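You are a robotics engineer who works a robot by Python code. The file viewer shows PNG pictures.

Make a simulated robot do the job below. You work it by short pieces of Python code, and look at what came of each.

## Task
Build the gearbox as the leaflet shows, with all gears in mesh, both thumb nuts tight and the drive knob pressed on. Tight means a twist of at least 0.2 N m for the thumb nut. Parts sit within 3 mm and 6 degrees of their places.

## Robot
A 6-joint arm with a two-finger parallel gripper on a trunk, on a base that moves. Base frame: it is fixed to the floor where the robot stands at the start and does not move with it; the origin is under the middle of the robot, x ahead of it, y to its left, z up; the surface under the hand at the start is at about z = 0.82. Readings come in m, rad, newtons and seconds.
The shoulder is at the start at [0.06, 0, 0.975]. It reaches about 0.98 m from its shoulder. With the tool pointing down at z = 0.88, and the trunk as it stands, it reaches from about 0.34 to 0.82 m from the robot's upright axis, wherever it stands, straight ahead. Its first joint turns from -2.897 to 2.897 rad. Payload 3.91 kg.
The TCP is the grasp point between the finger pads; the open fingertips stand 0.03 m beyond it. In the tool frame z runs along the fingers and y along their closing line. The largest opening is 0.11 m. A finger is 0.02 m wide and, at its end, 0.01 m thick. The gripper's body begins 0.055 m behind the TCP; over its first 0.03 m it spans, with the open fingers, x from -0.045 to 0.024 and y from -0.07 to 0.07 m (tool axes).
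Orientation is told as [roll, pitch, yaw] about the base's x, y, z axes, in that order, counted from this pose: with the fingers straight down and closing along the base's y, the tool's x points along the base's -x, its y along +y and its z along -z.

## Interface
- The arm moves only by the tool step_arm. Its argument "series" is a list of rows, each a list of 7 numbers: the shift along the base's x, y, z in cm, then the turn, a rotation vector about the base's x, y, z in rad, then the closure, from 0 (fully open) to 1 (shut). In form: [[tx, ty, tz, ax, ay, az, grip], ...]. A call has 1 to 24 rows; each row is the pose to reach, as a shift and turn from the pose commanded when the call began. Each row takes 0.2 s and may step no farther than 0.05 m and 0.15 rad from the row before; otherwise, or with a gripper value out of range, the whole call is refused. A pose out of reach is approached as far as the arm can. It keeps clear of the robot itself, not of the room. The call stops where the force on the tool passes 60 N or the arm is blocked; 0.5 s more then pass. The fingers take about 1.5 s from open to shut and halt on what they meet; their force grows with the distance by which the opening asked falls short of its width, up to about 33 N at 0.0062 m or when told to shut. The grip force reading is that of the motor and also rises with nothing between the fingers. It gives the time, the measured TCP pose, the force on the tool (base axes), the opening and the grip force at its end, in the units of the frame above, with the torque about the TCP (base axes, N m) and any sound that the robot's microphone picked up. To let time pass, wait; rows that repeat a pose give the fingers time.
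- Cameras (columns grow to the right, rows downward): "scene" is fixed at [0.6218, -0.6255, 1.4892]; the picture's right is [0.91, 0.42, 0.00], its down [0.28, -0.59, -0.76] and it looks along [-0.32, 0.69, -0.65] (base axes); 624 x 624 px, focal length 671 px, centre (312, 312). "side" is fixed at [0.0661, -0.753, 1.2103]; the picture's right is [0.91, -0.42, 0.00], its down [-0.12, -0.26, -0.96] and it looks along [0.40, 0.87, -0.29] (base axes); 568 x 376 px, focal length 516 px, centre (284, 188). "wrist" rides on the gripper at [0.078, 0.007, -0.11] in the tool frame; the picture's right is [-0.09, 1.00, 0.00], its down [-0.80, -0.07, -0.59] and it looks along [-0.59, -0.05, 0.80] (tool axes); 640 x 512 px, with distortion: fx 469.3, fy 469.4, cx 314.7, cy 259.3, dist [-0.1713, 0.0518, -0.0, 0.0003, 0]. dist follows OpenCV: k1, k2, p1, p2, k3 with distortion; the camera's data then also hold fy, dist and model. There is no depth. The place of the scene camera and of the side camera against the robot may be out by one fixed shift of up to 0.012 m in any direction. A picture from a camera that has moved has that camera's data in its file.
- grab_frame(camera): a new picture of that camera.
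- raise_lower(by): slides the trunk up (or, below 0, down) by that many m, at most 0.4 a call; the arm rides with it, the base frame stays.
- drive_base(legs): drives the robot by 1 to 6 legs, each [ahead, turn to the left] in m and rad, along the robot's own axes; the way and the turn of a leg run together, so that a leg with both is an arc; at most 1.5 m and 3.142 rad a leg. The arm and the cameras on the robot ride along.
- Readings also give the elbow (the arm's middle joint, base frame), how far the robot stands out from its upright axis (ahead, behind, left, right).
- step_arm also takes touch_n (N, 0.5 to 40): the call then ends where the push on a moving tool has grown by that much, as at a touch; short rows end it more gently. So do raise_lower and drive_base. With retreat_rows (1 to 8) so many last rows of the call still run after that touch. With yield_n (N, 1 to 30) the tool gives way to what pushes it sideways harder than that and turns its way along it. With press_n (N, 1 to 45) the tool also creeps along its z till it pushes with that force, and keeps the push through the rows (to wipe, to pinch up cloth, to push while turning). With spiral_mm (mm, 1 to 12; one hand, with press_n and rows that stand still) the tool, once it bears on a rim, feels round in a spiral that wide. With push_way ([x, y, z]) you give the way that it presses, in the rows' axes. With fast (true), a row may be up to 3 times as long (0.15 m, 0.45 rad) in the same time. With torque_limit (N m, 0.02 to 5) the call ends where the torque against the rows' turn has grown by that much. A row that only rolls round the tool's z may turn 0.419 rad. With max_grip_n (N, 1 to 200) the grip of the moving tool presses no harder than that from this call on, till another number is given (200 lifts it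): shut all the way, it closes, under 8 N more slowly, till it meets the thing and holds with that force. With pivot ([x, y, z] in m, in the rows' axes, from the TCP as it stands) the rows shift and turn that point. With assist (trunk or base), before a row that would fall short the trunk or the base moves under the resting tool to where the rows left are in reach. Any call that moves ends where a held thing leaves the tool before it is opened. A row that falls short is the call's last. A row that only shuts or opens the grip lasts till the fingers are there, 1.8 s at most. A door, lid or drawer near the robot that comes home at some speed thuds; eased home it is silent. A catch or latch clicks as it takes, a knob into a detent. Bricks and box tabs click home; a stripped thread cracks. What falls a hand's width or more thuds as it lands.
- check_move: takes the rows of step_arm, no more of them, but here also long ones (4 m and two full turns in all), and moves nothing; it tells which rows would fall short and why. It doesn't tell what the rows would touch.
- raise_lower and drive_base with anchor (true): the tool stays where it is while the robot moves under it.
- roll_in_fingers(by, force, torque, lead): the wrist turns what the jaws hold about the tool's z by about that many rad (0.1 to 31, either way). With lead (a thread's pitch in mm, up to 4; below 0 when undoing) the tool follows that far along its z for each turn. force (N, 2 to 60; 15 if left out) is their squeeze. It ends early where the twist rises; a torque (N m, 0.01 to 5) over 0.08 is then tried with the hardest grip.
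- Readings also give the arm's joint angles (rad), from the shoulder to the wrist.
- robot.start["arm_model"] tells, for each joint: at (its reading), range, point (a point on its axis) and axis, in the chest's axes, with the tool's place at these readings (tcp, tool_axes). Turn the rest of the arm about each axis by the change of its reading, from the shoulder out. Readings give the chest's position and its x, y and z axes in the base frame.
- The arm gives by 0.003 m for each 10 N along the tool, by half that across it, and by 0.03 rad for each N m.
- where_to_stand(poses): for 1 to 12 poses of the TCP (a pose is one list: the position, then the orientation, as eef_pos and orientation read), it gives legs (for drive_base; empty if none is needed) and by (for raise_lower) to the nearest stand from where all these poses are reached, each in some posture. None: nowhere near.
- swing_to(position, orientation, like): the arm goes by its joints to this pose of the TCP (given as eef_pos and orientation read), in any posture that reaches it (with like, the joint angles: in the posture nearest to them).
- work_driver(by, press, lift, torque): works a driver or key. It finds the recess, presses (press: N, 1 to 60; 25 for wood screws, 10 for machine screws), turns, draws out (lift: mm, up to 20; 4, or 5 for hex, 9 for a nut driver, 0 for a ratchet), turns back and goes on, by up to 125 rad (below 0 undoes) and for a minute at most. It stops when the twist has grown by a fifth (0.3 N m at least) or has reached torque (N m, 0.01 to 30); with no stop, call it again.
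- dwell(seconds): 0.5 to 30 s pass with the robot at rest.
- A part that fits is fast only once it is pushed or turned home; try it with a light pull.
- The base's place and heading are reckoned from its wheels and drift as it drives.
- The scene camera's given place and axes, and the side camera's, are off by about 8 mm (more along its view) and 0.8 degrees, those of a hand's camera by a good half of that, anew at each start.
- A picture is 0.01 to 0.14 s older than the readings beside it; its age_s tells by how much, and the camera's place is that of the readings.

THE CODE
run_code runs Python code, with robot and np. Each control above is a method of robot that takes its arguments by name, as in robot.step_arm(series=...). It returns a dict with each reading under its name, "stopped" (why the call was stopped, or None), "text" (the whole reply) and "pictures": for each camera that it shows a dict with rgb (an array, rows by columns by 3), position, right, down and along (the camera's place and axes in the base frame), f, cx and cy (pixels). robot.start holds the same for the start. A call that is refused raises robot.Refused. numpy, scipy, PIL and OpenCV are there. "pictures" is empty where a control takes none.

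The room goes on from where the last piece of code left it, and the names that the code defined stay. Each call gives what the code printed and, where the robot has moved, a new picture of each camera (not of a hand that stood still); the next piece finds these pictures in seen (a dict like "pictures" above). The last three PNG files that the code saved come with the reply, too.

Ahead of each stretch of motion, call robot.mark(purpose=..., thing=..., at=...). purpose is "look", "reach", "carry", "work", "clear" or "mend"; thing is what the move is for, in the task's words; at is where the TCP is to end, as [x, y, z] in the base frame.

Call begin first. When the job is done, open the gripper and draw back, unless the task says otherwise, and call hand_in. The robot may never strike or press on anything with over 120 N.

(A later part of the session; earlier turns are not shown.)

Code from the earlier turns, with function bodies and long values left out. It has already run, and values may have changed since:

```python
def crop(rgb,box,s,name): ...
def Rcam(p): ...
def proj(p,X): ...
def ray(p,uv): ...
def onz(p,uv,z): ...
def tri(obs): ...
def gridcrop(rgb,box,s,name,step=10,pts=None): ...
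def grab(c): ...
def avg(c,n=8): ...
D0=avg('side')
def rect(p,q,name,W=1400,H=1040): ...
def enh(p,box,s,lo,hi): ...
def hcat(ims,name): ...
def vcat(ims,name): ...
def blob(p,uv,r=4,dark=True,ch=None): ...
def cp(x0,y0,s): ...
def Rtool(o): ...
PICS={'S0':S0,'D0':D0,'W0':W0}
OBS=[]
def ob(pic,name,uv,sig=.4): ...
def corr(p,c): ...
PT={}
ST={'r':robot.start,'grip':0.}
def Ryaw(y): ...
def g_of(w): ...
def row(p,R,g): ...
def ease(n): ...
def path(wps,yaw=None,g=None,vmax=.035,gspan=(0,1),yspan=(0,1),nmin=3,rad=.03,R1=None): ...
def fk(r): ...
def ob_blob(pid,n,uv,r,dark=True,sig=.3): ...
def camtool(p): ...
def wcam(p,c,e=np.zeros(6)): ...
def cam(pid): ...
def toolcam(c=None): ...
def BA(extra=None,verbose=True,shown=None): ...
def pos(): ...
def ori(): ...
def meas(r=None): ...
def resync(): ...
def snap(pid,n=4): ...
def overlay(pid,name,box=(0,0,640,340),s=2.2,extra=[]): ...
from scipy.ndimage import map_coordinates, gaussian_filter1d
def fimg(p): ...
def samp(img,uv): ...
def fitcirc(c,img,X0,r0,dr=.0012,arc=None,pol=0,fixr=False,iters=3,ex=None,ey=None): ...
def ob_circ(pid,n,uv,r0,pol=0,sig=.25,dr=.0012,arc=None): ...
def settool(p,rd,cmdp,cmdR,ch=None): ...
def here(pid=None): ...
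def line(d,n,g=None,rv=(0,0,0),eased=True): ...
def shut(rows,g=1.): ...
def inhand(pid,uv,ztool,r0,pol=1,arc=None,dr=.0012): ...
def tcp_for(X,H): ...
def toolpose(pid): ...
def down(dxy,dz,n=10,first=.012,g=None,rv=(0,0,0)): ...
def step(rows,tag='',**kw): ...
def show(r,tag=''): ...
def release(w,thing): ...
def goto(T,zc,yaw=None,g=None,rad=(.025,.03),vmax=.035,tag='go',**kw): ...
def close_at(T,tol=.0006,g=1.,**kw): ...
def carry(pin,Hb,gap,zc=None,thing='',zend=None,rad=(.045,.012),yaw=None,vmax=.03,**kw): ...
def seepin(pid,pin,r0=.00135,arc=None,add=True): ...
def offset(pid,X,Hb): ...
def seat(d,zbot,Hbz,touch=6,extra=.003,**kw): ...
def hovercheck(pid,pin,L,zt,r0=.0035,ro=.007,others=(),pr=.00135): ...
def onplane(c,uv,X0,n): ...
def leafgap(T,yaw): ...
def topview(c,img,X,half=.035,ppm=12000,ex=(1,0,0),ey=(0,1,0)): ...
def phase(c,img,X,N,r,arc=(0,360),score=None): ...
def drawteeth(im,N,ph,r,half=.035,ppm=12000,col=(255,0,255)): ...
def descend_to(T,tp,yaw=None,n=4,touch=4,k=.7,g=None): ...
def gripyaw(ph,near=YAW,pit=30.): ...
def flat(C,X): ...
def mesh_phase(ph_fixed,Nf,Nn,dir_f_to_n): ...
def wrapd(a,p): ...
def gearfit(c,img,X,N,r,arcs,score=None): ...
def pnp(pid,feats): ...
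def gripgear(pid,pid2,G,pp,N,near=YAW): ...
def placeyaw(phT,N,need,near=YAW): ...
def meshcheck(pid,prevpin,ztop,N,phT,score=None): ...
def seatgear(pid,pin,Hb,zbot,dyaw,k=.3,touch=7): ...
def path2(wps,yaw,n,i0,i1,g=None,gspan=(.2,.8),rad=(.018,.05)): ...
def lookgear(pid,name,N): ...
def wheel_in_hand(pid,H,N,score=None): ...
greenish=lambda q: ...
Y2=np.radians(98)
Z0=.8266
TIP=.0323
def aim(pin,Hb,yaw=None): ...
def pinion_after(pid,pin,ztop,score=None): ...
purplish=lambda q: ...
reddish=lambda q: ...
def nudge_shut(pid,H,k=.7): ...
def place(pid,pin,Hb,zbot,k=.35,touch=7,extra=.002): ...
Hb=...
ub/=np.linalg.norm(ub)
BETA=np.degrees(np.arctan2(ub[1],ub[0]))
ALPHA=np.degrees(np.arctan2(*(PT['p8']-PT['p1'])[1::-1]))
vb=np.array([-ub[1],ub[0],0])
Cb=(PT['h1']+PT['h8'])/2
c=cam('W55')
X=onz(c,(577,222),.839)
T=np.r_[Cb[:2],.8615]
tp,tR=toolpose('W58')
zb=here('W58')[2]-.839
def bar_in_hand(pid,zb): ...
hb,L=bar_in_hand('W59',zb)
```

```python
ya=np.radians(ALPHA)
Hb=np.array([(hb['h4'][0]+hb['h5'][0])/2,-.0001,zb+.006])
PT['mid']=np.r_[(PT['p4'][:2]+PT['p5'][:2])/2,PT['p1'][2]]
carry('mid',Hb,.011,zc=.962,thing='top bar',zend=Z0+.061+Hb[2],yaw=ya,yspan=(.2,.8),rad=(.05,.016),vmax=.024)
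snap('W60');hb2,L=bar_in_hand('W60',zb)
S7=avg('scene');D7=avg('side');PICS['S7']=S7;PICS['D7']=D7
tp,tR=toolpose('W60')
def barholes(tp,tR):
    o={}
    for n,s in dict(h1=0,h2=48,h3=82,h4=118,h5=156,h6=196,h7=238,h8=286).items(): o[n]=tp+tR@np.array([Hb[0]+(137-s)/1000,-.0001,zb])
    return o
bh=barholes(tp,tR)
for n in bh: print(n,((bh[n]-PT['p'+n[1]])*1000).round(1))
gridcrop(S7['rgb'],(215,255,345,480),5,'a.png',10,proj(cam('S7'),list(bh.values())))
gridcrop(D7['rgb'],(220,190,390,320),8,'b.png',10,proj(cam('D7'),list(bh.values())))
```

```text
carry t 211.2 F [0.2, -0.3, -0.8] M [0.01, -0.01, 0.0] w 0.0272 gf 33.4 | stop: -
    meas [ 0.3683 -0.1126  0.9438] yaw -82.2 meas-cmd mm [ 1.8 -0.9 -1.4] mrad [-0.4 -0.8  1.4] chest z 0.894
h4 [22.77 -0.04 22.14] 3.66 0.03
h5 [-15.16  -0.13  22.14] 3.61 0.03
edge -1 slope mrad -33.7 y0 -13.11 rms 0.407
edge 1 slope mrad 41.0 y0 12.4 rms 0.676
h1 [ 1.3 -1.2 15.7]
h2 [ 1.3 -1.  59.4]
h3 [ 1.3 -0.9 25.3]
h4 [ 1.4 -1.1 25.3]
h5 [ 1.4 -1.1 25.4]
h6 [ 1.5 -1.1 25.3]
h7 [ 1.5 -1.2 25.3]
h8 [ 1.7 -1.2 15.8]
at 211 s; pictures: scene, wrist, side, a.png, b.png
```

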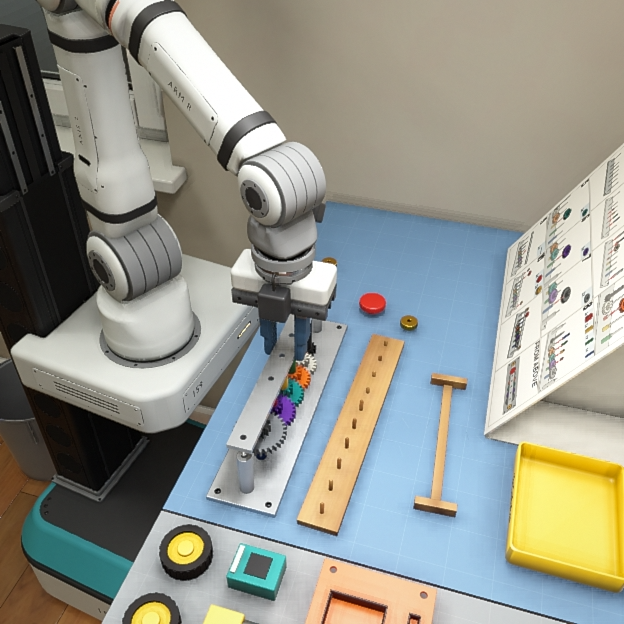

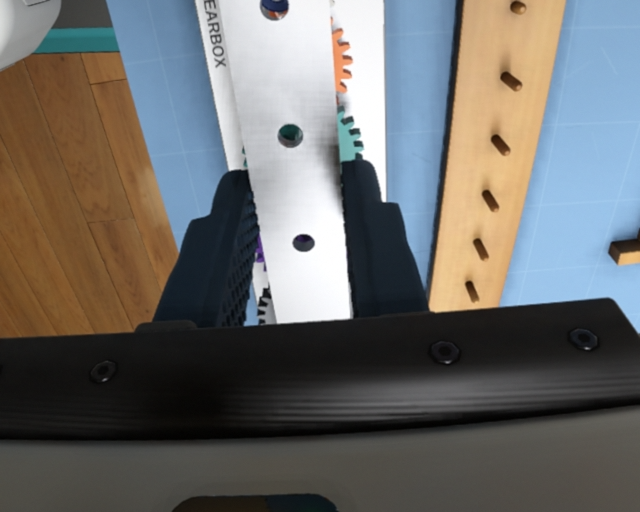

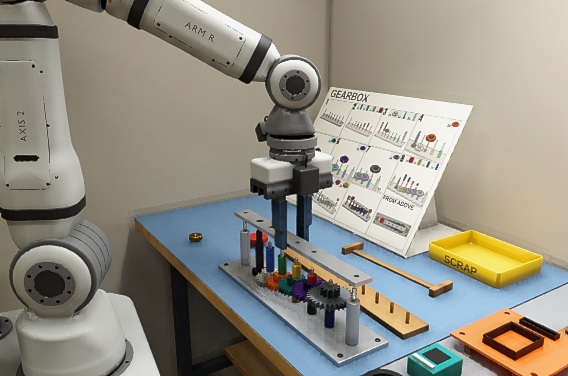

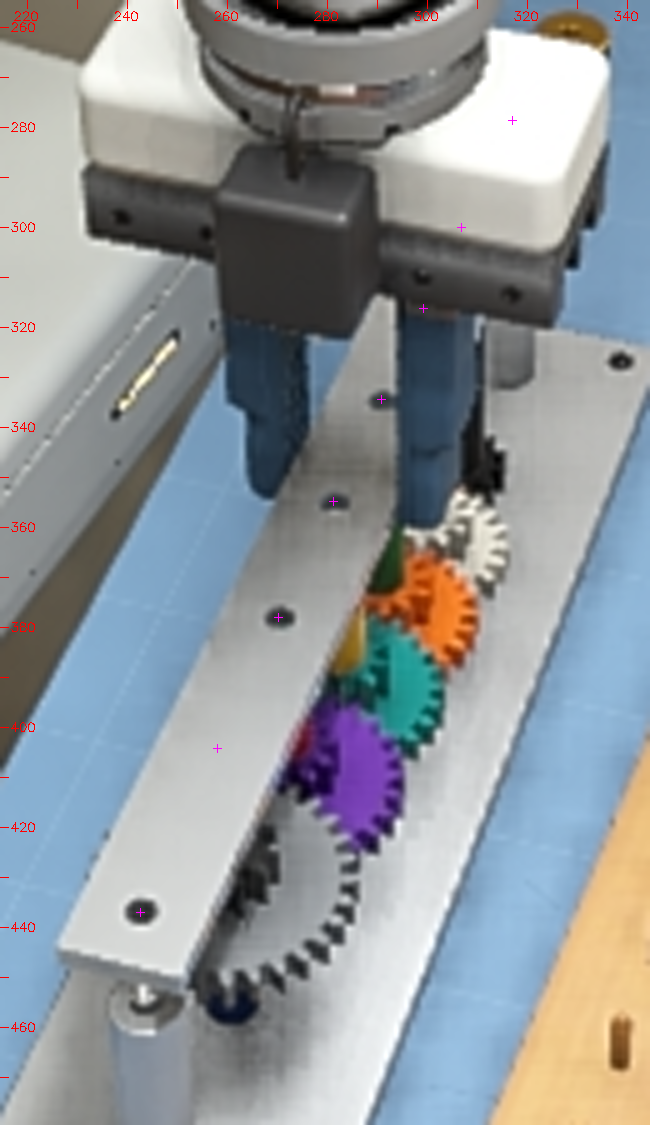

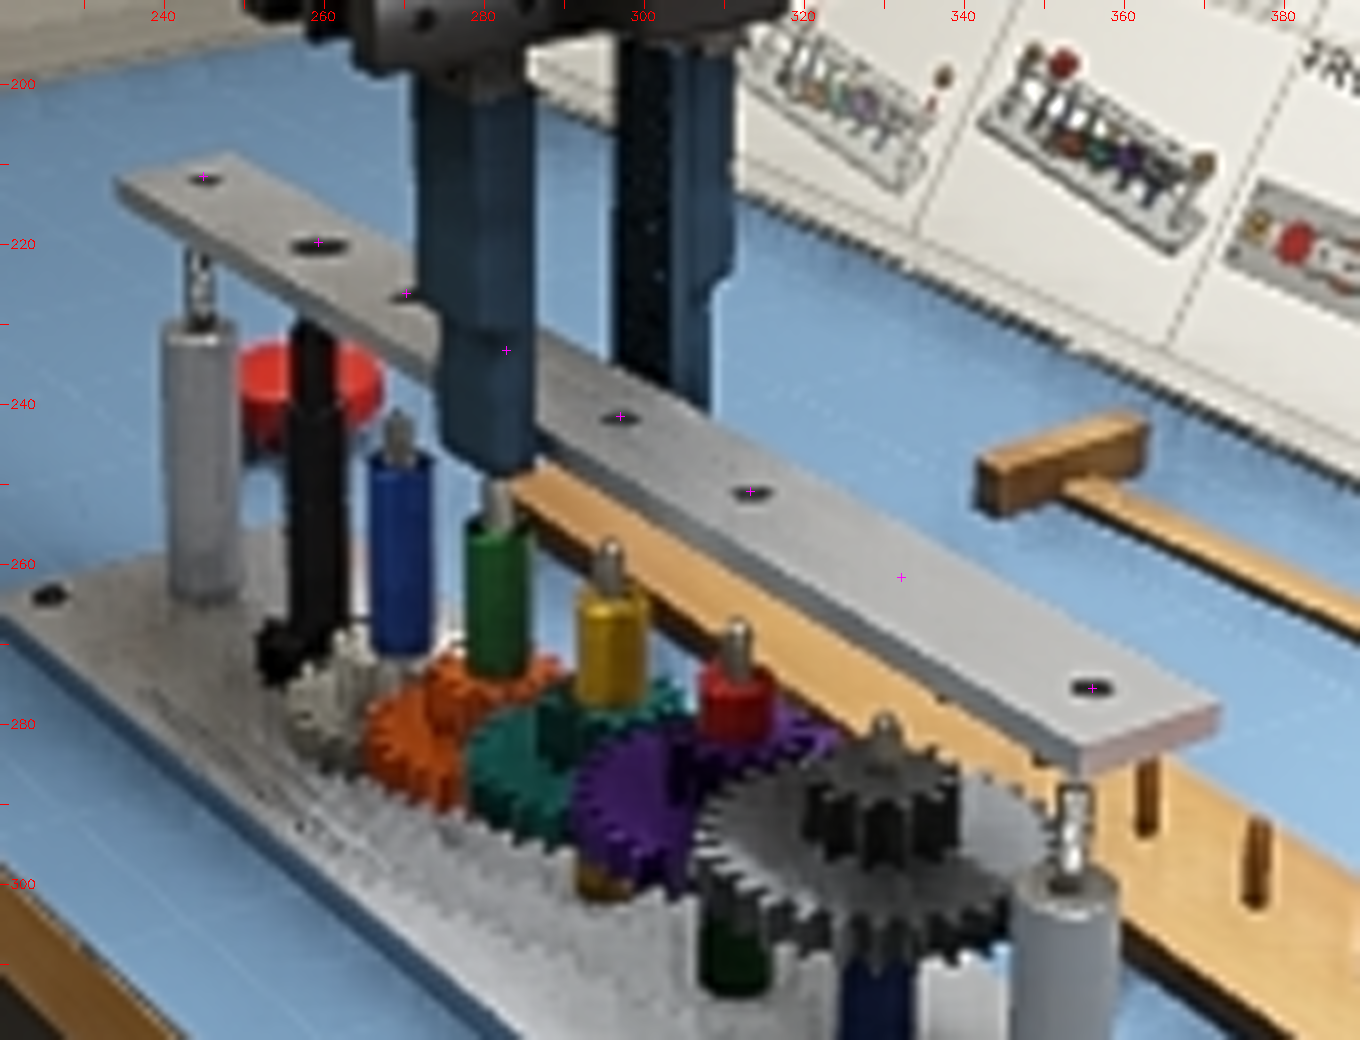

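```python
def barcheck(tag):
    snap('W'+tag);S=avg('scene',4);D=avg('side',4);PICS['S'+tag]=S;PICS['D'+tag]=D
    tp,tR=toolpose('W'+tag);bh=barholes(tp,tR);cS=cam('S'+tag);cD=cam('D'+tag)
    print('by readings: h1',((bh['h1']-PT['p1'])*1000).round(1),'h8',((bh['h8']-PT['p8'])*1000).round(1))
    for n in('h5','h6','h8'):
        a=blob(S,proj(cS,bh[n])[0],5);b=blob(D,proj(cD,bh[n])[0],4.2);X,e=tri([(cS,a),(cD,b)]);print(n,'seen-pin',((X-PT['p'+n[1]])*1000).round(1),e)
    for n,rr in(('h1',3.6),('h2',5.5)):
        b=blob(D,proj(cD,bh[n])[0],rr);print(n,'px seen-pred',(b-proj(cD,bh[n])[0]).round(2))
    return bh
bh=barcheck('61')
```

```text
by readings: h1 [ 1.3 -1.2 15.7] h8 [ 1.7 -1.2 15.8]
h5 seen-pin [ 1.8 -0.5 24.6] [array([0. , 0.1]), array([-0.1,  0. ])]
h6 seen-pin [ 1.6 -0.7 24.6] [array([0. , 0.2]), array([-0.2, -0.1])]
h8 seen-pin [ 1.6 -0.9 15.6] [array([ 0., -0.]), array([-0.,  0.])]
h1 px seen-pred [0.26 0.45]
h2 px seen-pred [0.11 0.68]
at 211 s; pictures: none, as the robot has not moved
```

```python
step(line([-.0011,.0005,-.007],3),'down',touch_n=2.5)
bh=barcheck('62')
```

```text
down t 212.1 F [-0.2, -0.2, -1.5] M [-0.02, -0.03, 0.05] w 0.0272 gf 33.2 | stop: -
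    meas [ 0.366  -0.1122  0.9367] yaw -82.2 meas-cmd mm [ 0.6 -1.  -1.4] mrad [-0.2 -0.2  1.4] chest z 0.894
by readings: h1 [-0.6 -0.5  8.7] h8 [-0.2 -0.6  8.8]
h5 seen-pin [ 0.  -0.1 17.9] [array([0. , 0.2]), array([-0.1, -0.1])]
h6 seen-pin [-0.1 -0.5 18.3] [array([-0., -0.]), array([-0.,  0.])]
h8 seen-pin [ 0.1 -0.6  9.1] [array([0. , 0.1]), array([-0.1, -0. ])]
h1 px seen-pred [0.51 0.49]
h2 px seen-pred [0.22 0.55]
at 212 s; pictures: scene, wrist, side
```

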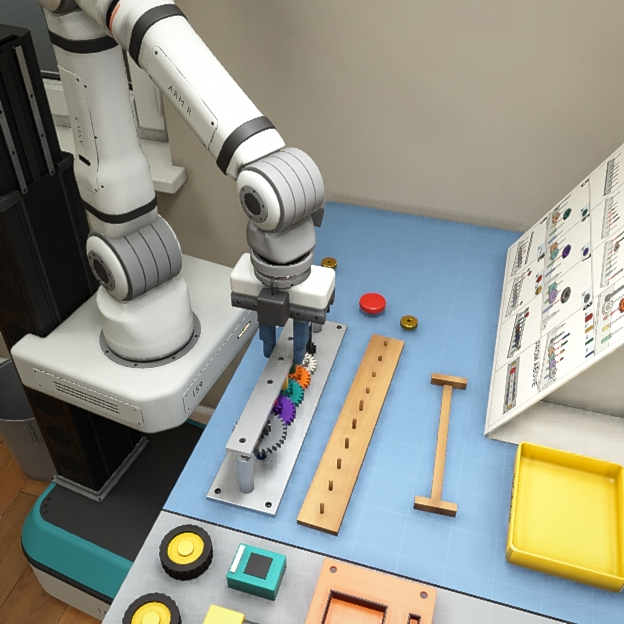

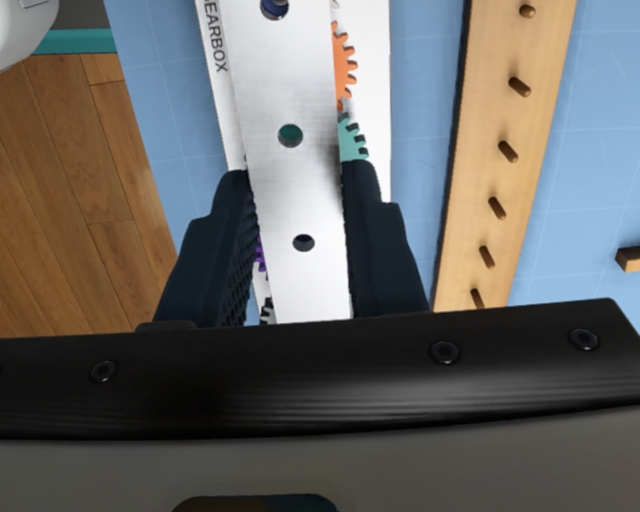

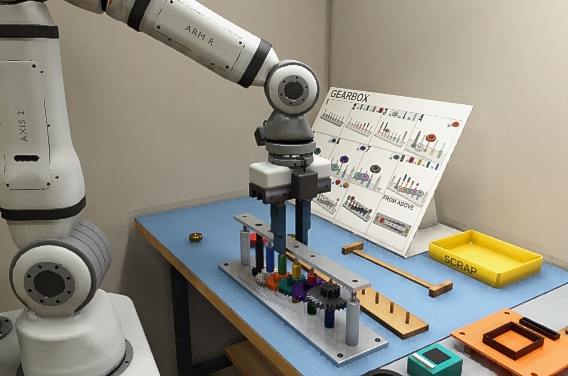

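```python
dz=meas()[0][2]-Hb[2]-(Z0+.061)+.003
rows=[[.03*min(1,i/3),0,-dz*100*i/12,0,0,0,1.] for i in range(1,13)]
step(rows,'down',touch_n=3);print('bottom above posts mm',(meas()[0][2]-Hb[2]-Z0-.061)*1000)
snap('W63');hb3,L=bar_in_hand('W63',zb)
S8=avg('scene');D8=avg('side')
gridcrop(D8['rgb'],(220,205,390,335),8,'b.png',10);gridcrop(S8['rgb'],(215,300,345,500),5,'a.png',10)
```

```text
down t 215.2 F [-0.1, -0.4, -1.8] M [-0.04, -0.05, 0.03] w 0.0272 gf 33.3 | stop: stopped in row 12: the force on the tool changed by as much as was asked; the commanded pose now lies on the row's line, as far along as the tool got
    meas [ 0.3672 -0.1106  0.9166] yaw -82.1 meas-cmd mm [1.6 0.7 0. ] mrad [-0.4 -0.8  2.8] chest z 0.894
bottom above posts mm 0.8279059860126226
h4 [22.71 -0.11 22.14] 3.68 0.03
h5 [-15.23  -0.15  22.14] 3.66 0.04
edge -1 slope mrad 1.3 y0 -14.07 rms 0.048
edge 1 slope mrad 9.2 y0 13.56 rms 0.602
at 215 s; pictures: scene, wrist, side, b.png, a.png
```

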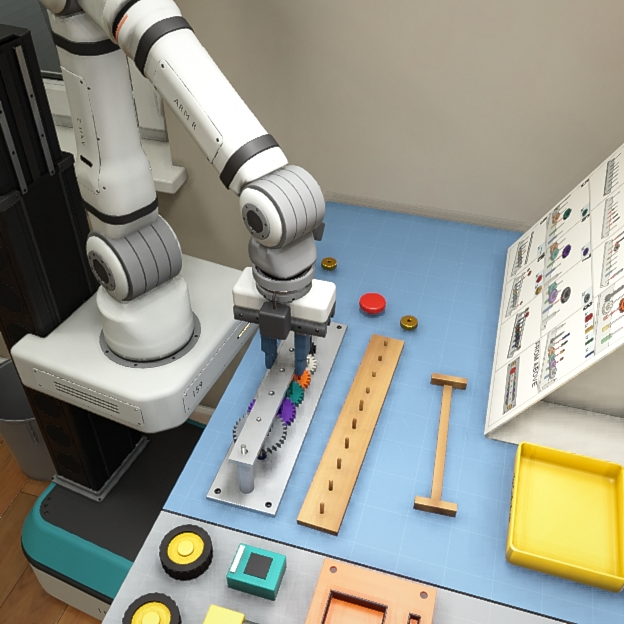

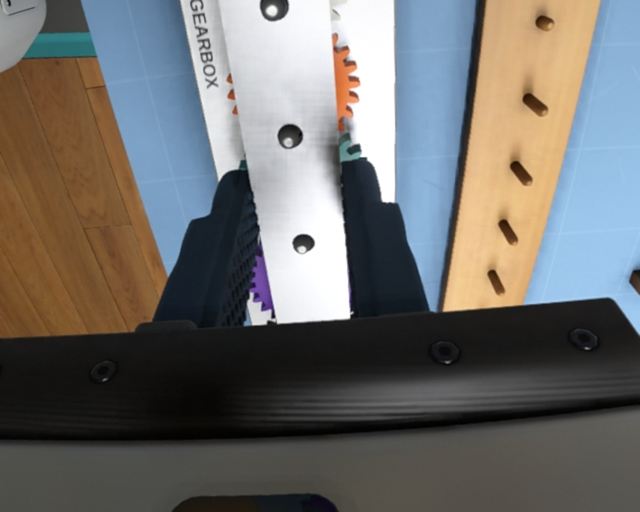

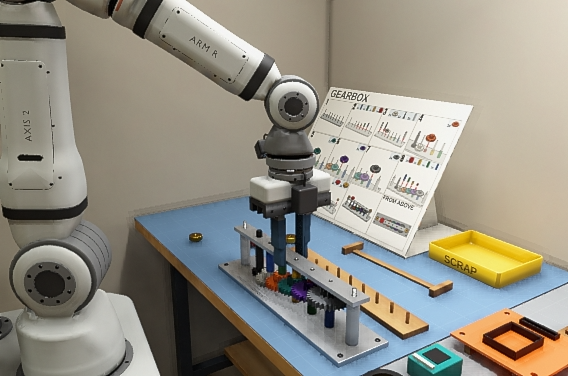

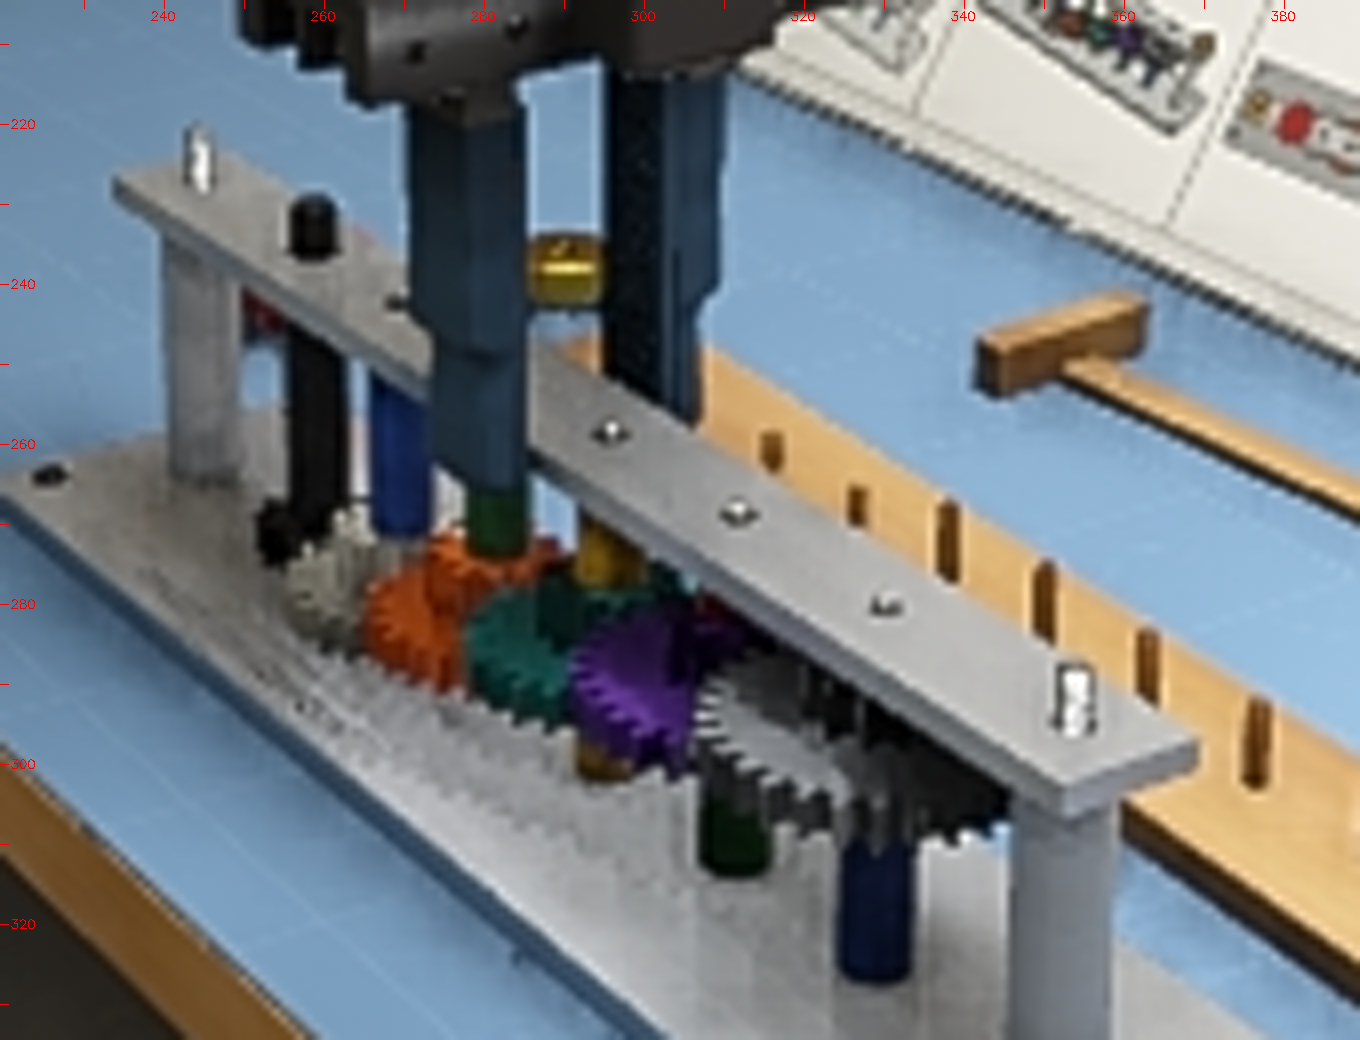

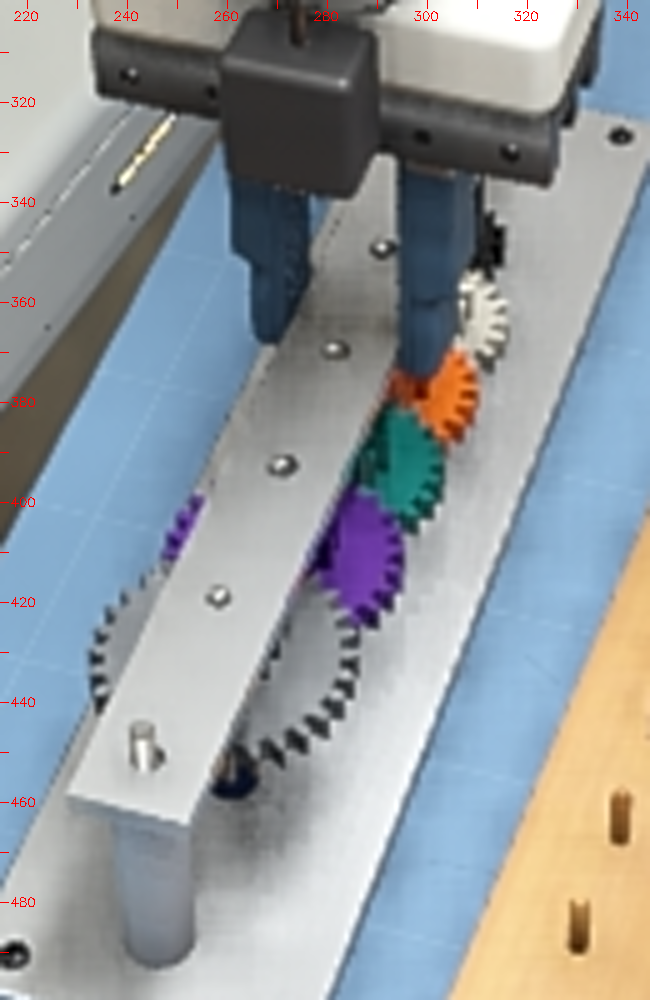

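```python
release(.042,'top bar')
snap('W64');D9=avg('side');PICS['D9']=D9
tp,tR=toolpose('W64')
BA(flat,verbose=False) if False else None
c=cam('W53');img=fimg(PICS['W53'])
print('nutB',PT['nutB'],'nutA',PT['nutA'],'knob',PT['knob'])
obsB=[(cam(o[0]),o[2]) for o in OBS if o[1]=='nutB'];print(tri(obsB))
PT['nutB']=tri(obsB)[0]
Xn,rn,e=fitcirc(c,img,PT['nutB'],.012,.002,[(-80,80)],0);print('top rim',Xn,rn,e)
for z in(.8185,.820,.822,.824): print(z,fitcirc(c,img,np.r_[Xn[:2],z],rn,.002,[(125,235)],0,fixr=True)[0]-Xn)
hcat([enh(PICS['W53'],(425,130,530,230),6,0,220),enh(PICS['W27'],(270,195,325,275),8,0,200)],'a.png')
hcat([enh(PICS['W20'],(130,190,230,300),6,0,255),enh(PICS['W30'],(250,255,370,330),6,0,255)],'b.png')
hcat([enh(D0,(240,225,302,250),16,0,200)],'c.png')
```

```text
open t 215.8 F [0.1, 0.0, -0.6] M [0.0, 0.0, -0.03] w 0.0424 gf 0.1 | stop: -
    ['mean force: [0.04, -0.19, -0.56]']
    meas [ 0.3674 -0.1106  0.9163] yaw -82.1 meas-cmd mm [ 1.8  0.6 -0.2] mrad [-0.4 -0.8  2.8] chest z 0.894
nutB [0.467  0.098  0.8318] nutA [0.3021 0.1829 0.8319] knob [0.4038 0.1105 0.8376]
(array([0.4671, 0.098 , 0.832 ]), [array([0. , 0.2]), array([0., 0.]), array([0.3, 0.1]), array([ 0.3, -0.6])])
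top rim [0.4672 0.0979 0.832 ] 0.012912372964652256 7.759206867519707e-05
0.8185 [ 0.0006 -0.0003 -0.0135]
0.82 [ 0.     -0.0008 -0.012 ]
0.822 [-0.0007 -0.0016 -0.01  ]
0.824 [ 0.0005 -0.0001 -0.008 ]
at 216 s; pictures: scene, wrist, side, a.png, b.png, c.png
```

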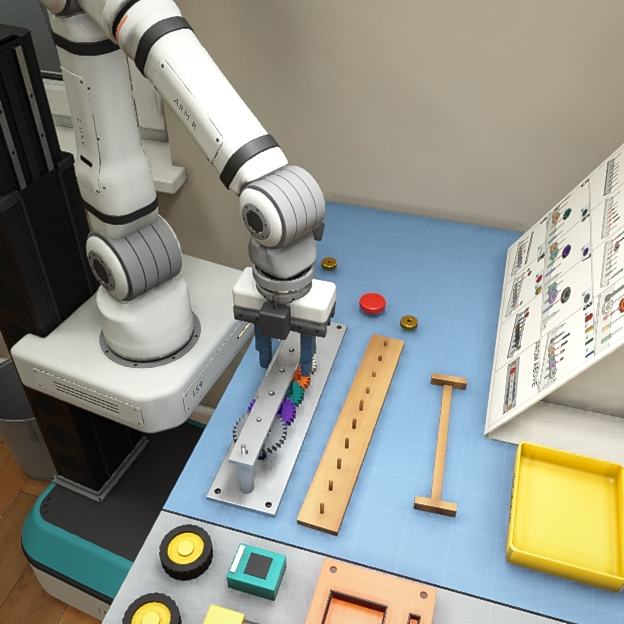

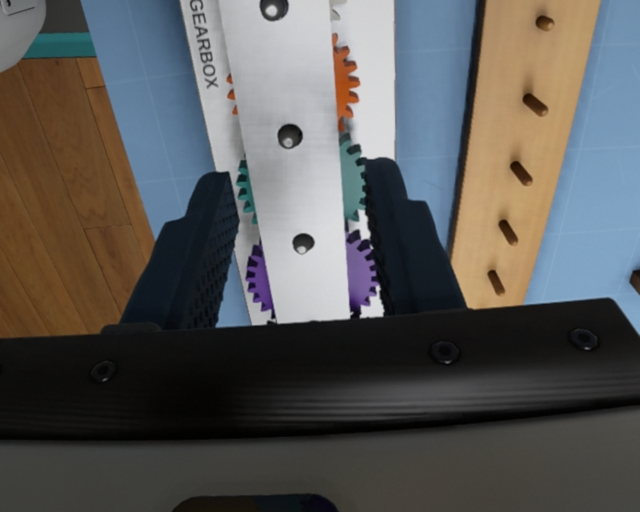

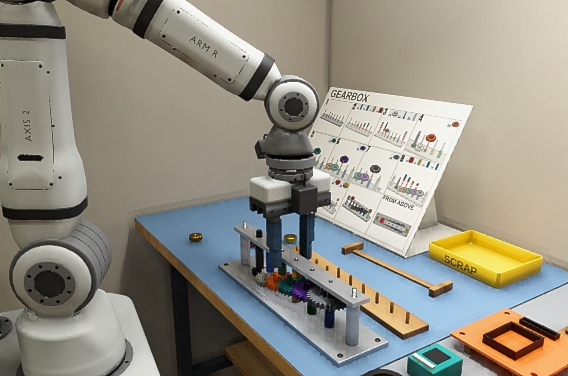

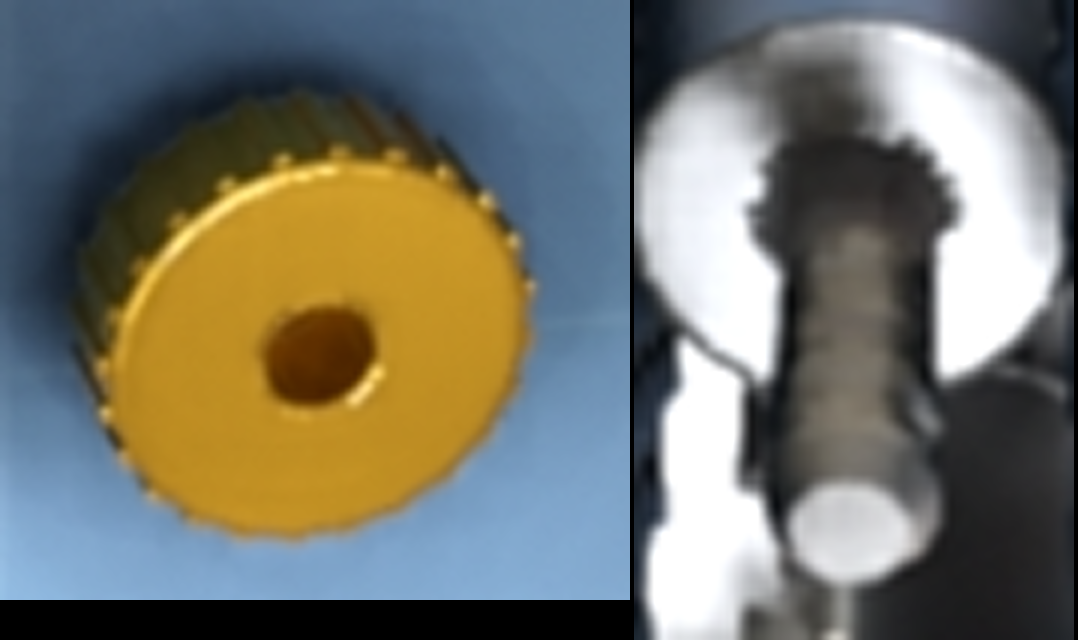

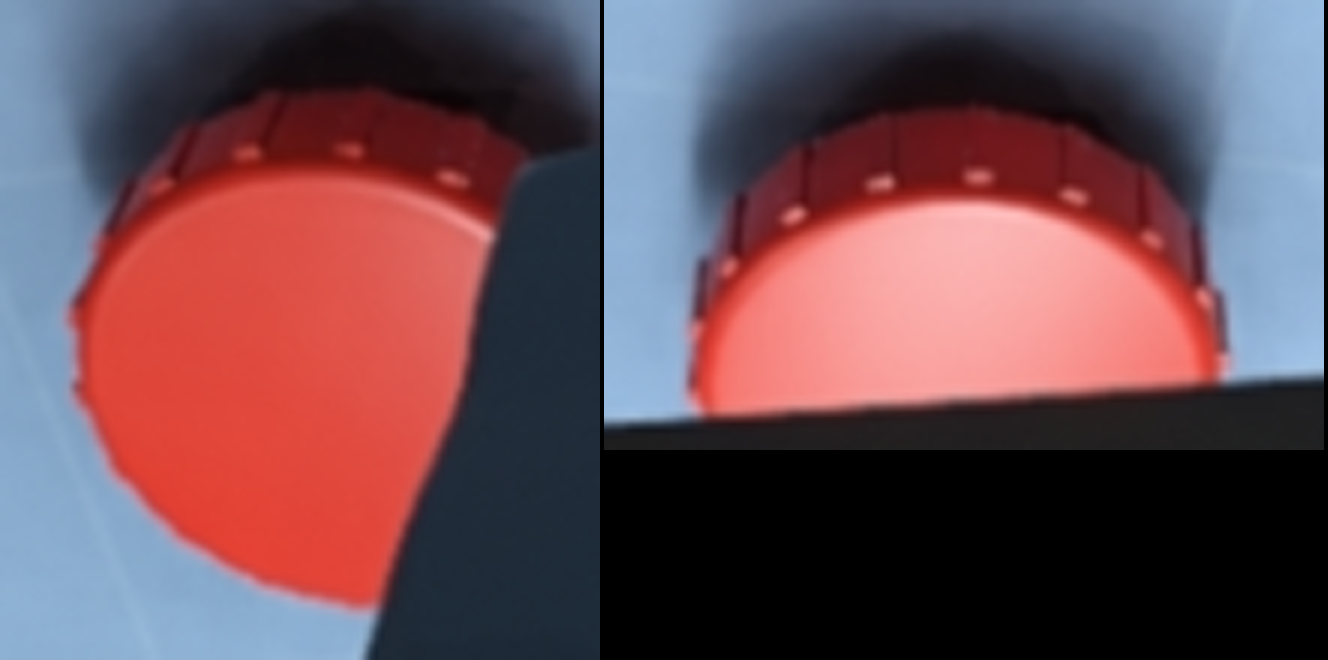

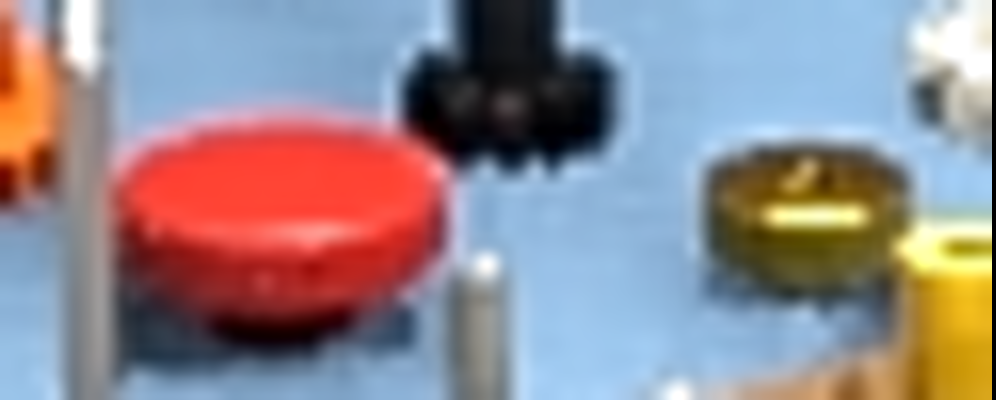

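```python
PT['nutB']=Xn.copy()
T=np.r_[PT['nutB'][:2],.8225+TIP];p=pos()
robot.mark(purpose='reach',thing='thumb nut',at=T.tolist())
step(path2([[p[0],p[1],.958],[T[0],T[1],.958],T+[0,0,.022]],np.radians(8),17,4,16,g=g_of(.04),rad=(.014,.05)),'go')
snap('W65');zt=here('W65')[2]-PT['nutB'][2]
H=inhand('W65',None,zt,.0032,dr=.003);H2=inhand('W65',proj(toolcam(),H)[0],zt,.0129,pol=0,arc=[(100,260)])
gridcrop(PICS['W65']['rgb'],(220,90,380,260),5,'a.png',10,proj(toolcam(),[H,H2]))
```

```text
max step 2.5768722393788055 0.1291599009866089
go t 219.6 F [0.2, 0.9, 0.0] M [0.0, 0.02, -0.01] w 0.0403 gf 0.0 | stop: -
    meas [0.4674 0.0968 0.8751] yaw 7.7 meas-cmd mm [ 0.2 -1.1 -1.7] mrad [-0.8  2.7 -5. ] chest z 0.894
inhand [-0.54  1.48 43.16] r 3.33 err 0.03
inhand [-0.35  1.54 43.16] r 12.66 err 0.07
at 220 s; pictures: scene, wrist, side, a.png
```

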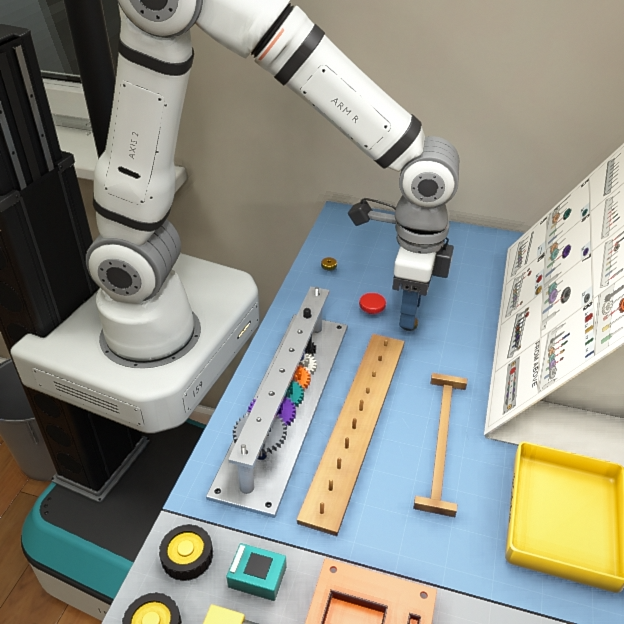

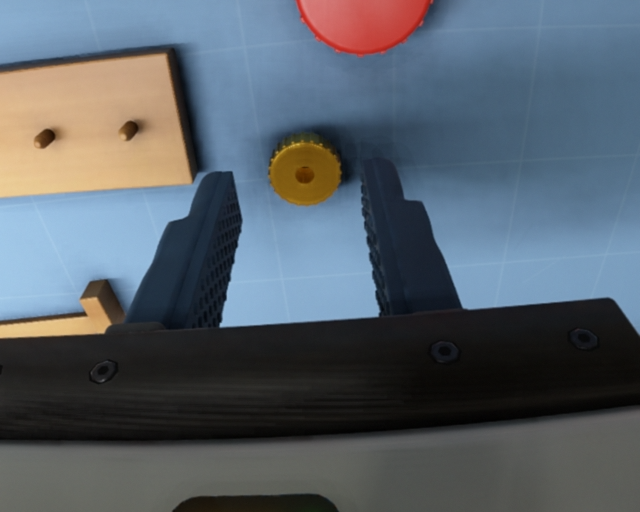

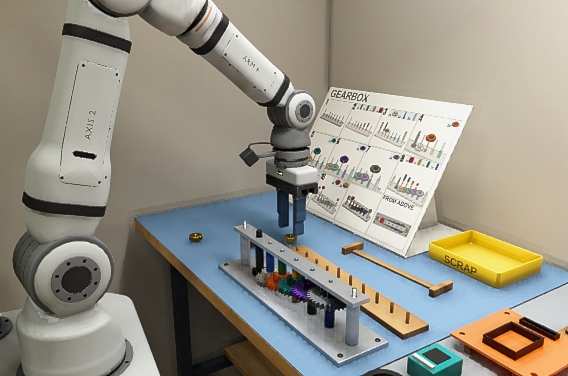

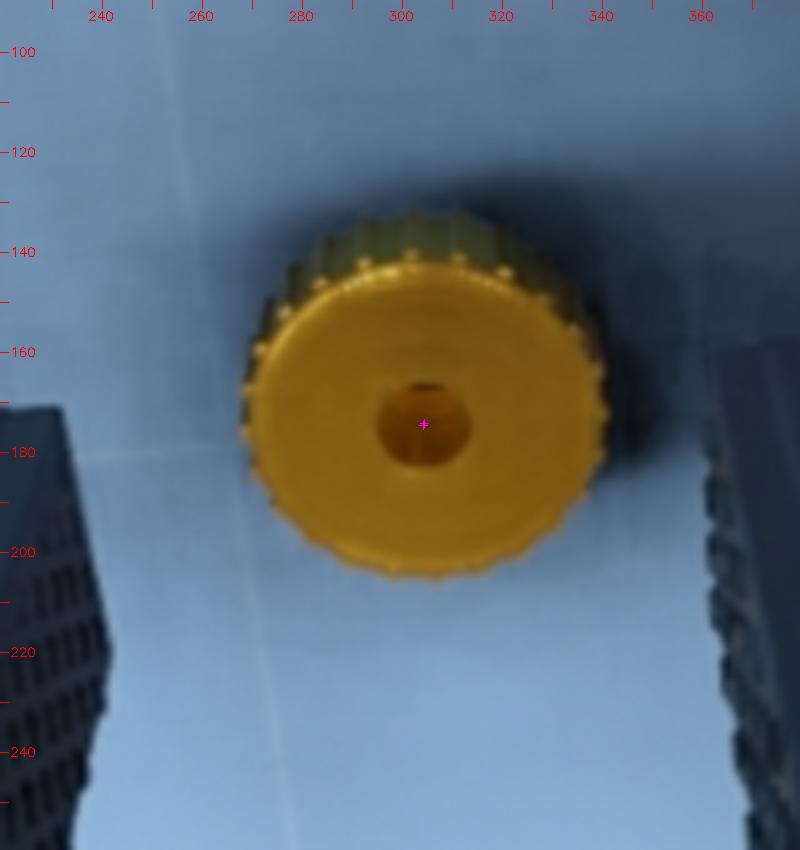

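```python
tp,tR=toolpose('W65');Xn=tp+tR@((H+H2)/2)
r=descend_to(np.r_[Xn[:2],.8228+TIP],tp,None,n=4,k=.5)
if not r['stopped']:
    step([[0,0,0,0,0,0,1.]],'shut')
    snap('W66');zt=here('W66')[2]-PT['nutB'][2];H=inhand('W66',None,zt,.0033,dr=.002);H2=inhand('W66',proj(toolcam(),H)[0],zt,.0128,pol=0,arc=[(135,225),(-45,45)])
    gridcrop(PICS['W66']['rgb'],(220,110,380,270),5,'a.png',10,proj(toolcam(),[H,H2]))
```

```text
down t 220.9 F [0.1, 0.3, -0.5] M [0.02, 0.02, -0.03] w 0.0403 gf 0.1 | stop: -
    meas [0.4685 0.0975 0.8541] yaw 7.7 meas-cmd mm [ 1.3 -1.1 -1.8] mrad [-0.8  2.7 -5. ] chest z 0.894
shut t 221.7 F [-0.5, -0.1, 0.2] M [0.03, -0.01, 0.02] w 0.024 gf 32.8 | stop: -
    ['mean force: [-0.02, 0.05, 0.14]']
    meas [0.4687 0.0977 0.8544] yaw 8.2 meas-cmd mm [ 1.4 -1.  -1.5] mrad [-1.3  3.7  2.7] chest z 0.894
inhand [ 0.9  -0.08 22.37] r 3.3 err 0.02
inhand [ 0.89 -0.06 22.37] r 12.37 err 0.06
at 222 s; pictures: scene, wrist, side, a.png
```

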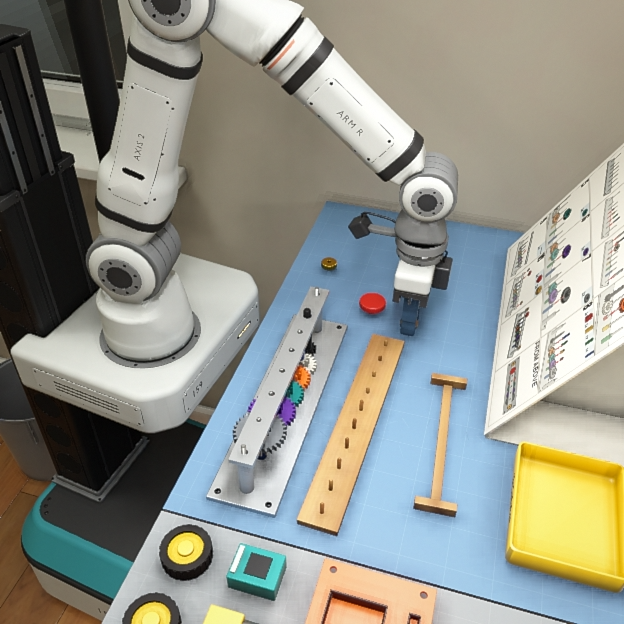

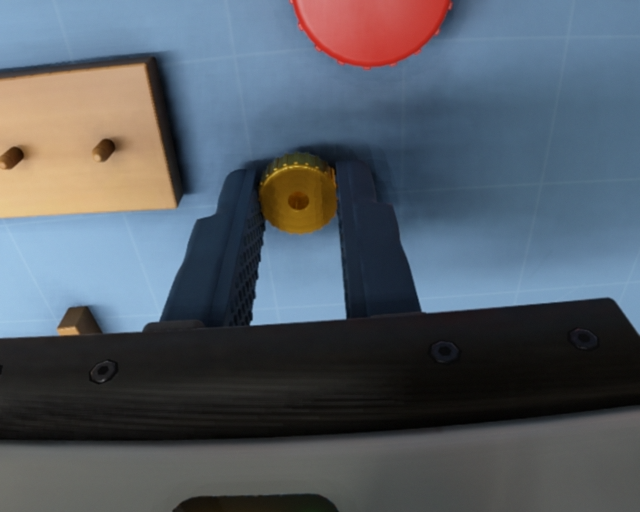

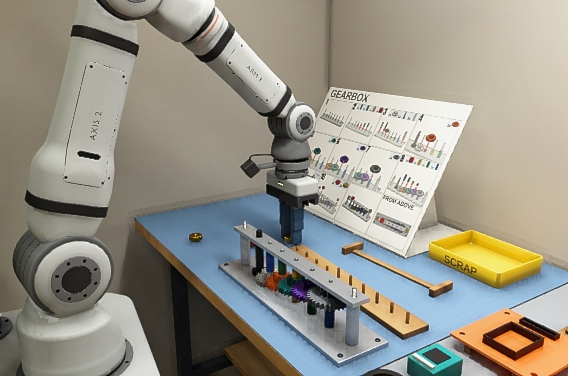

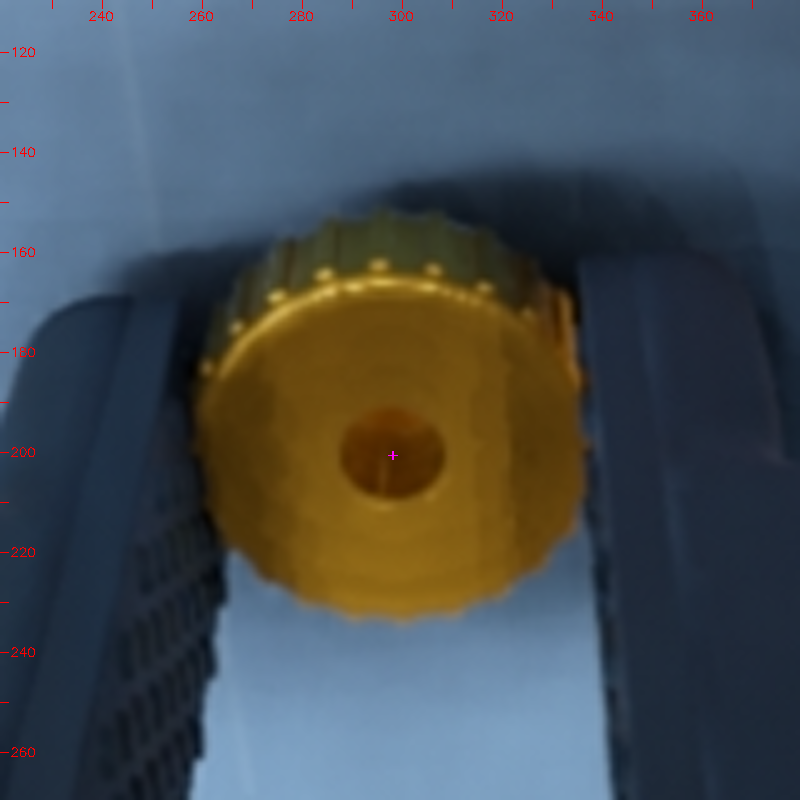

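```python
NH=.0123
Hb=H+[0,0,NH]
carry('p8',Hb,.009,zc=.968,thing='thumb nut',zend=PT['p8'][2]+Hb[2]-.002,yaw=Y2,yspan=(.15,.9),rad=(.06,.016),vmax=.04)
snap('W67');print(ST['r']['joint angles'])
overlay('W67','a.png',(160,0,440,330),3)
D=avg('side');tp,tR=toolpose('W67');gridcrop(D['rgb'],(325,255,385,315),14,'b.png',10,proj(cam('D0'),[tp+tR@Hb,tp+tR@H,PT['p8']]))
```

```text
carry t 226.1 F [0.0, 1.0, -0.8] M [0.01, -0.04, 0.0] w 0.024 gf 32.9 | stop: -
    meas [ 0.3846 -0.2535  0.9503] yaw 98.3 meas-cmd mm [-1.   1.1  0.7] mrad [-3.6 -2.3  4.5] chest z 0.894
[0.663, 0.068, 0.0, 1.979, -0.002, 1.091, -2.377]
at 226 s; pictures: scene, wrist, side, a.png, b.png
```

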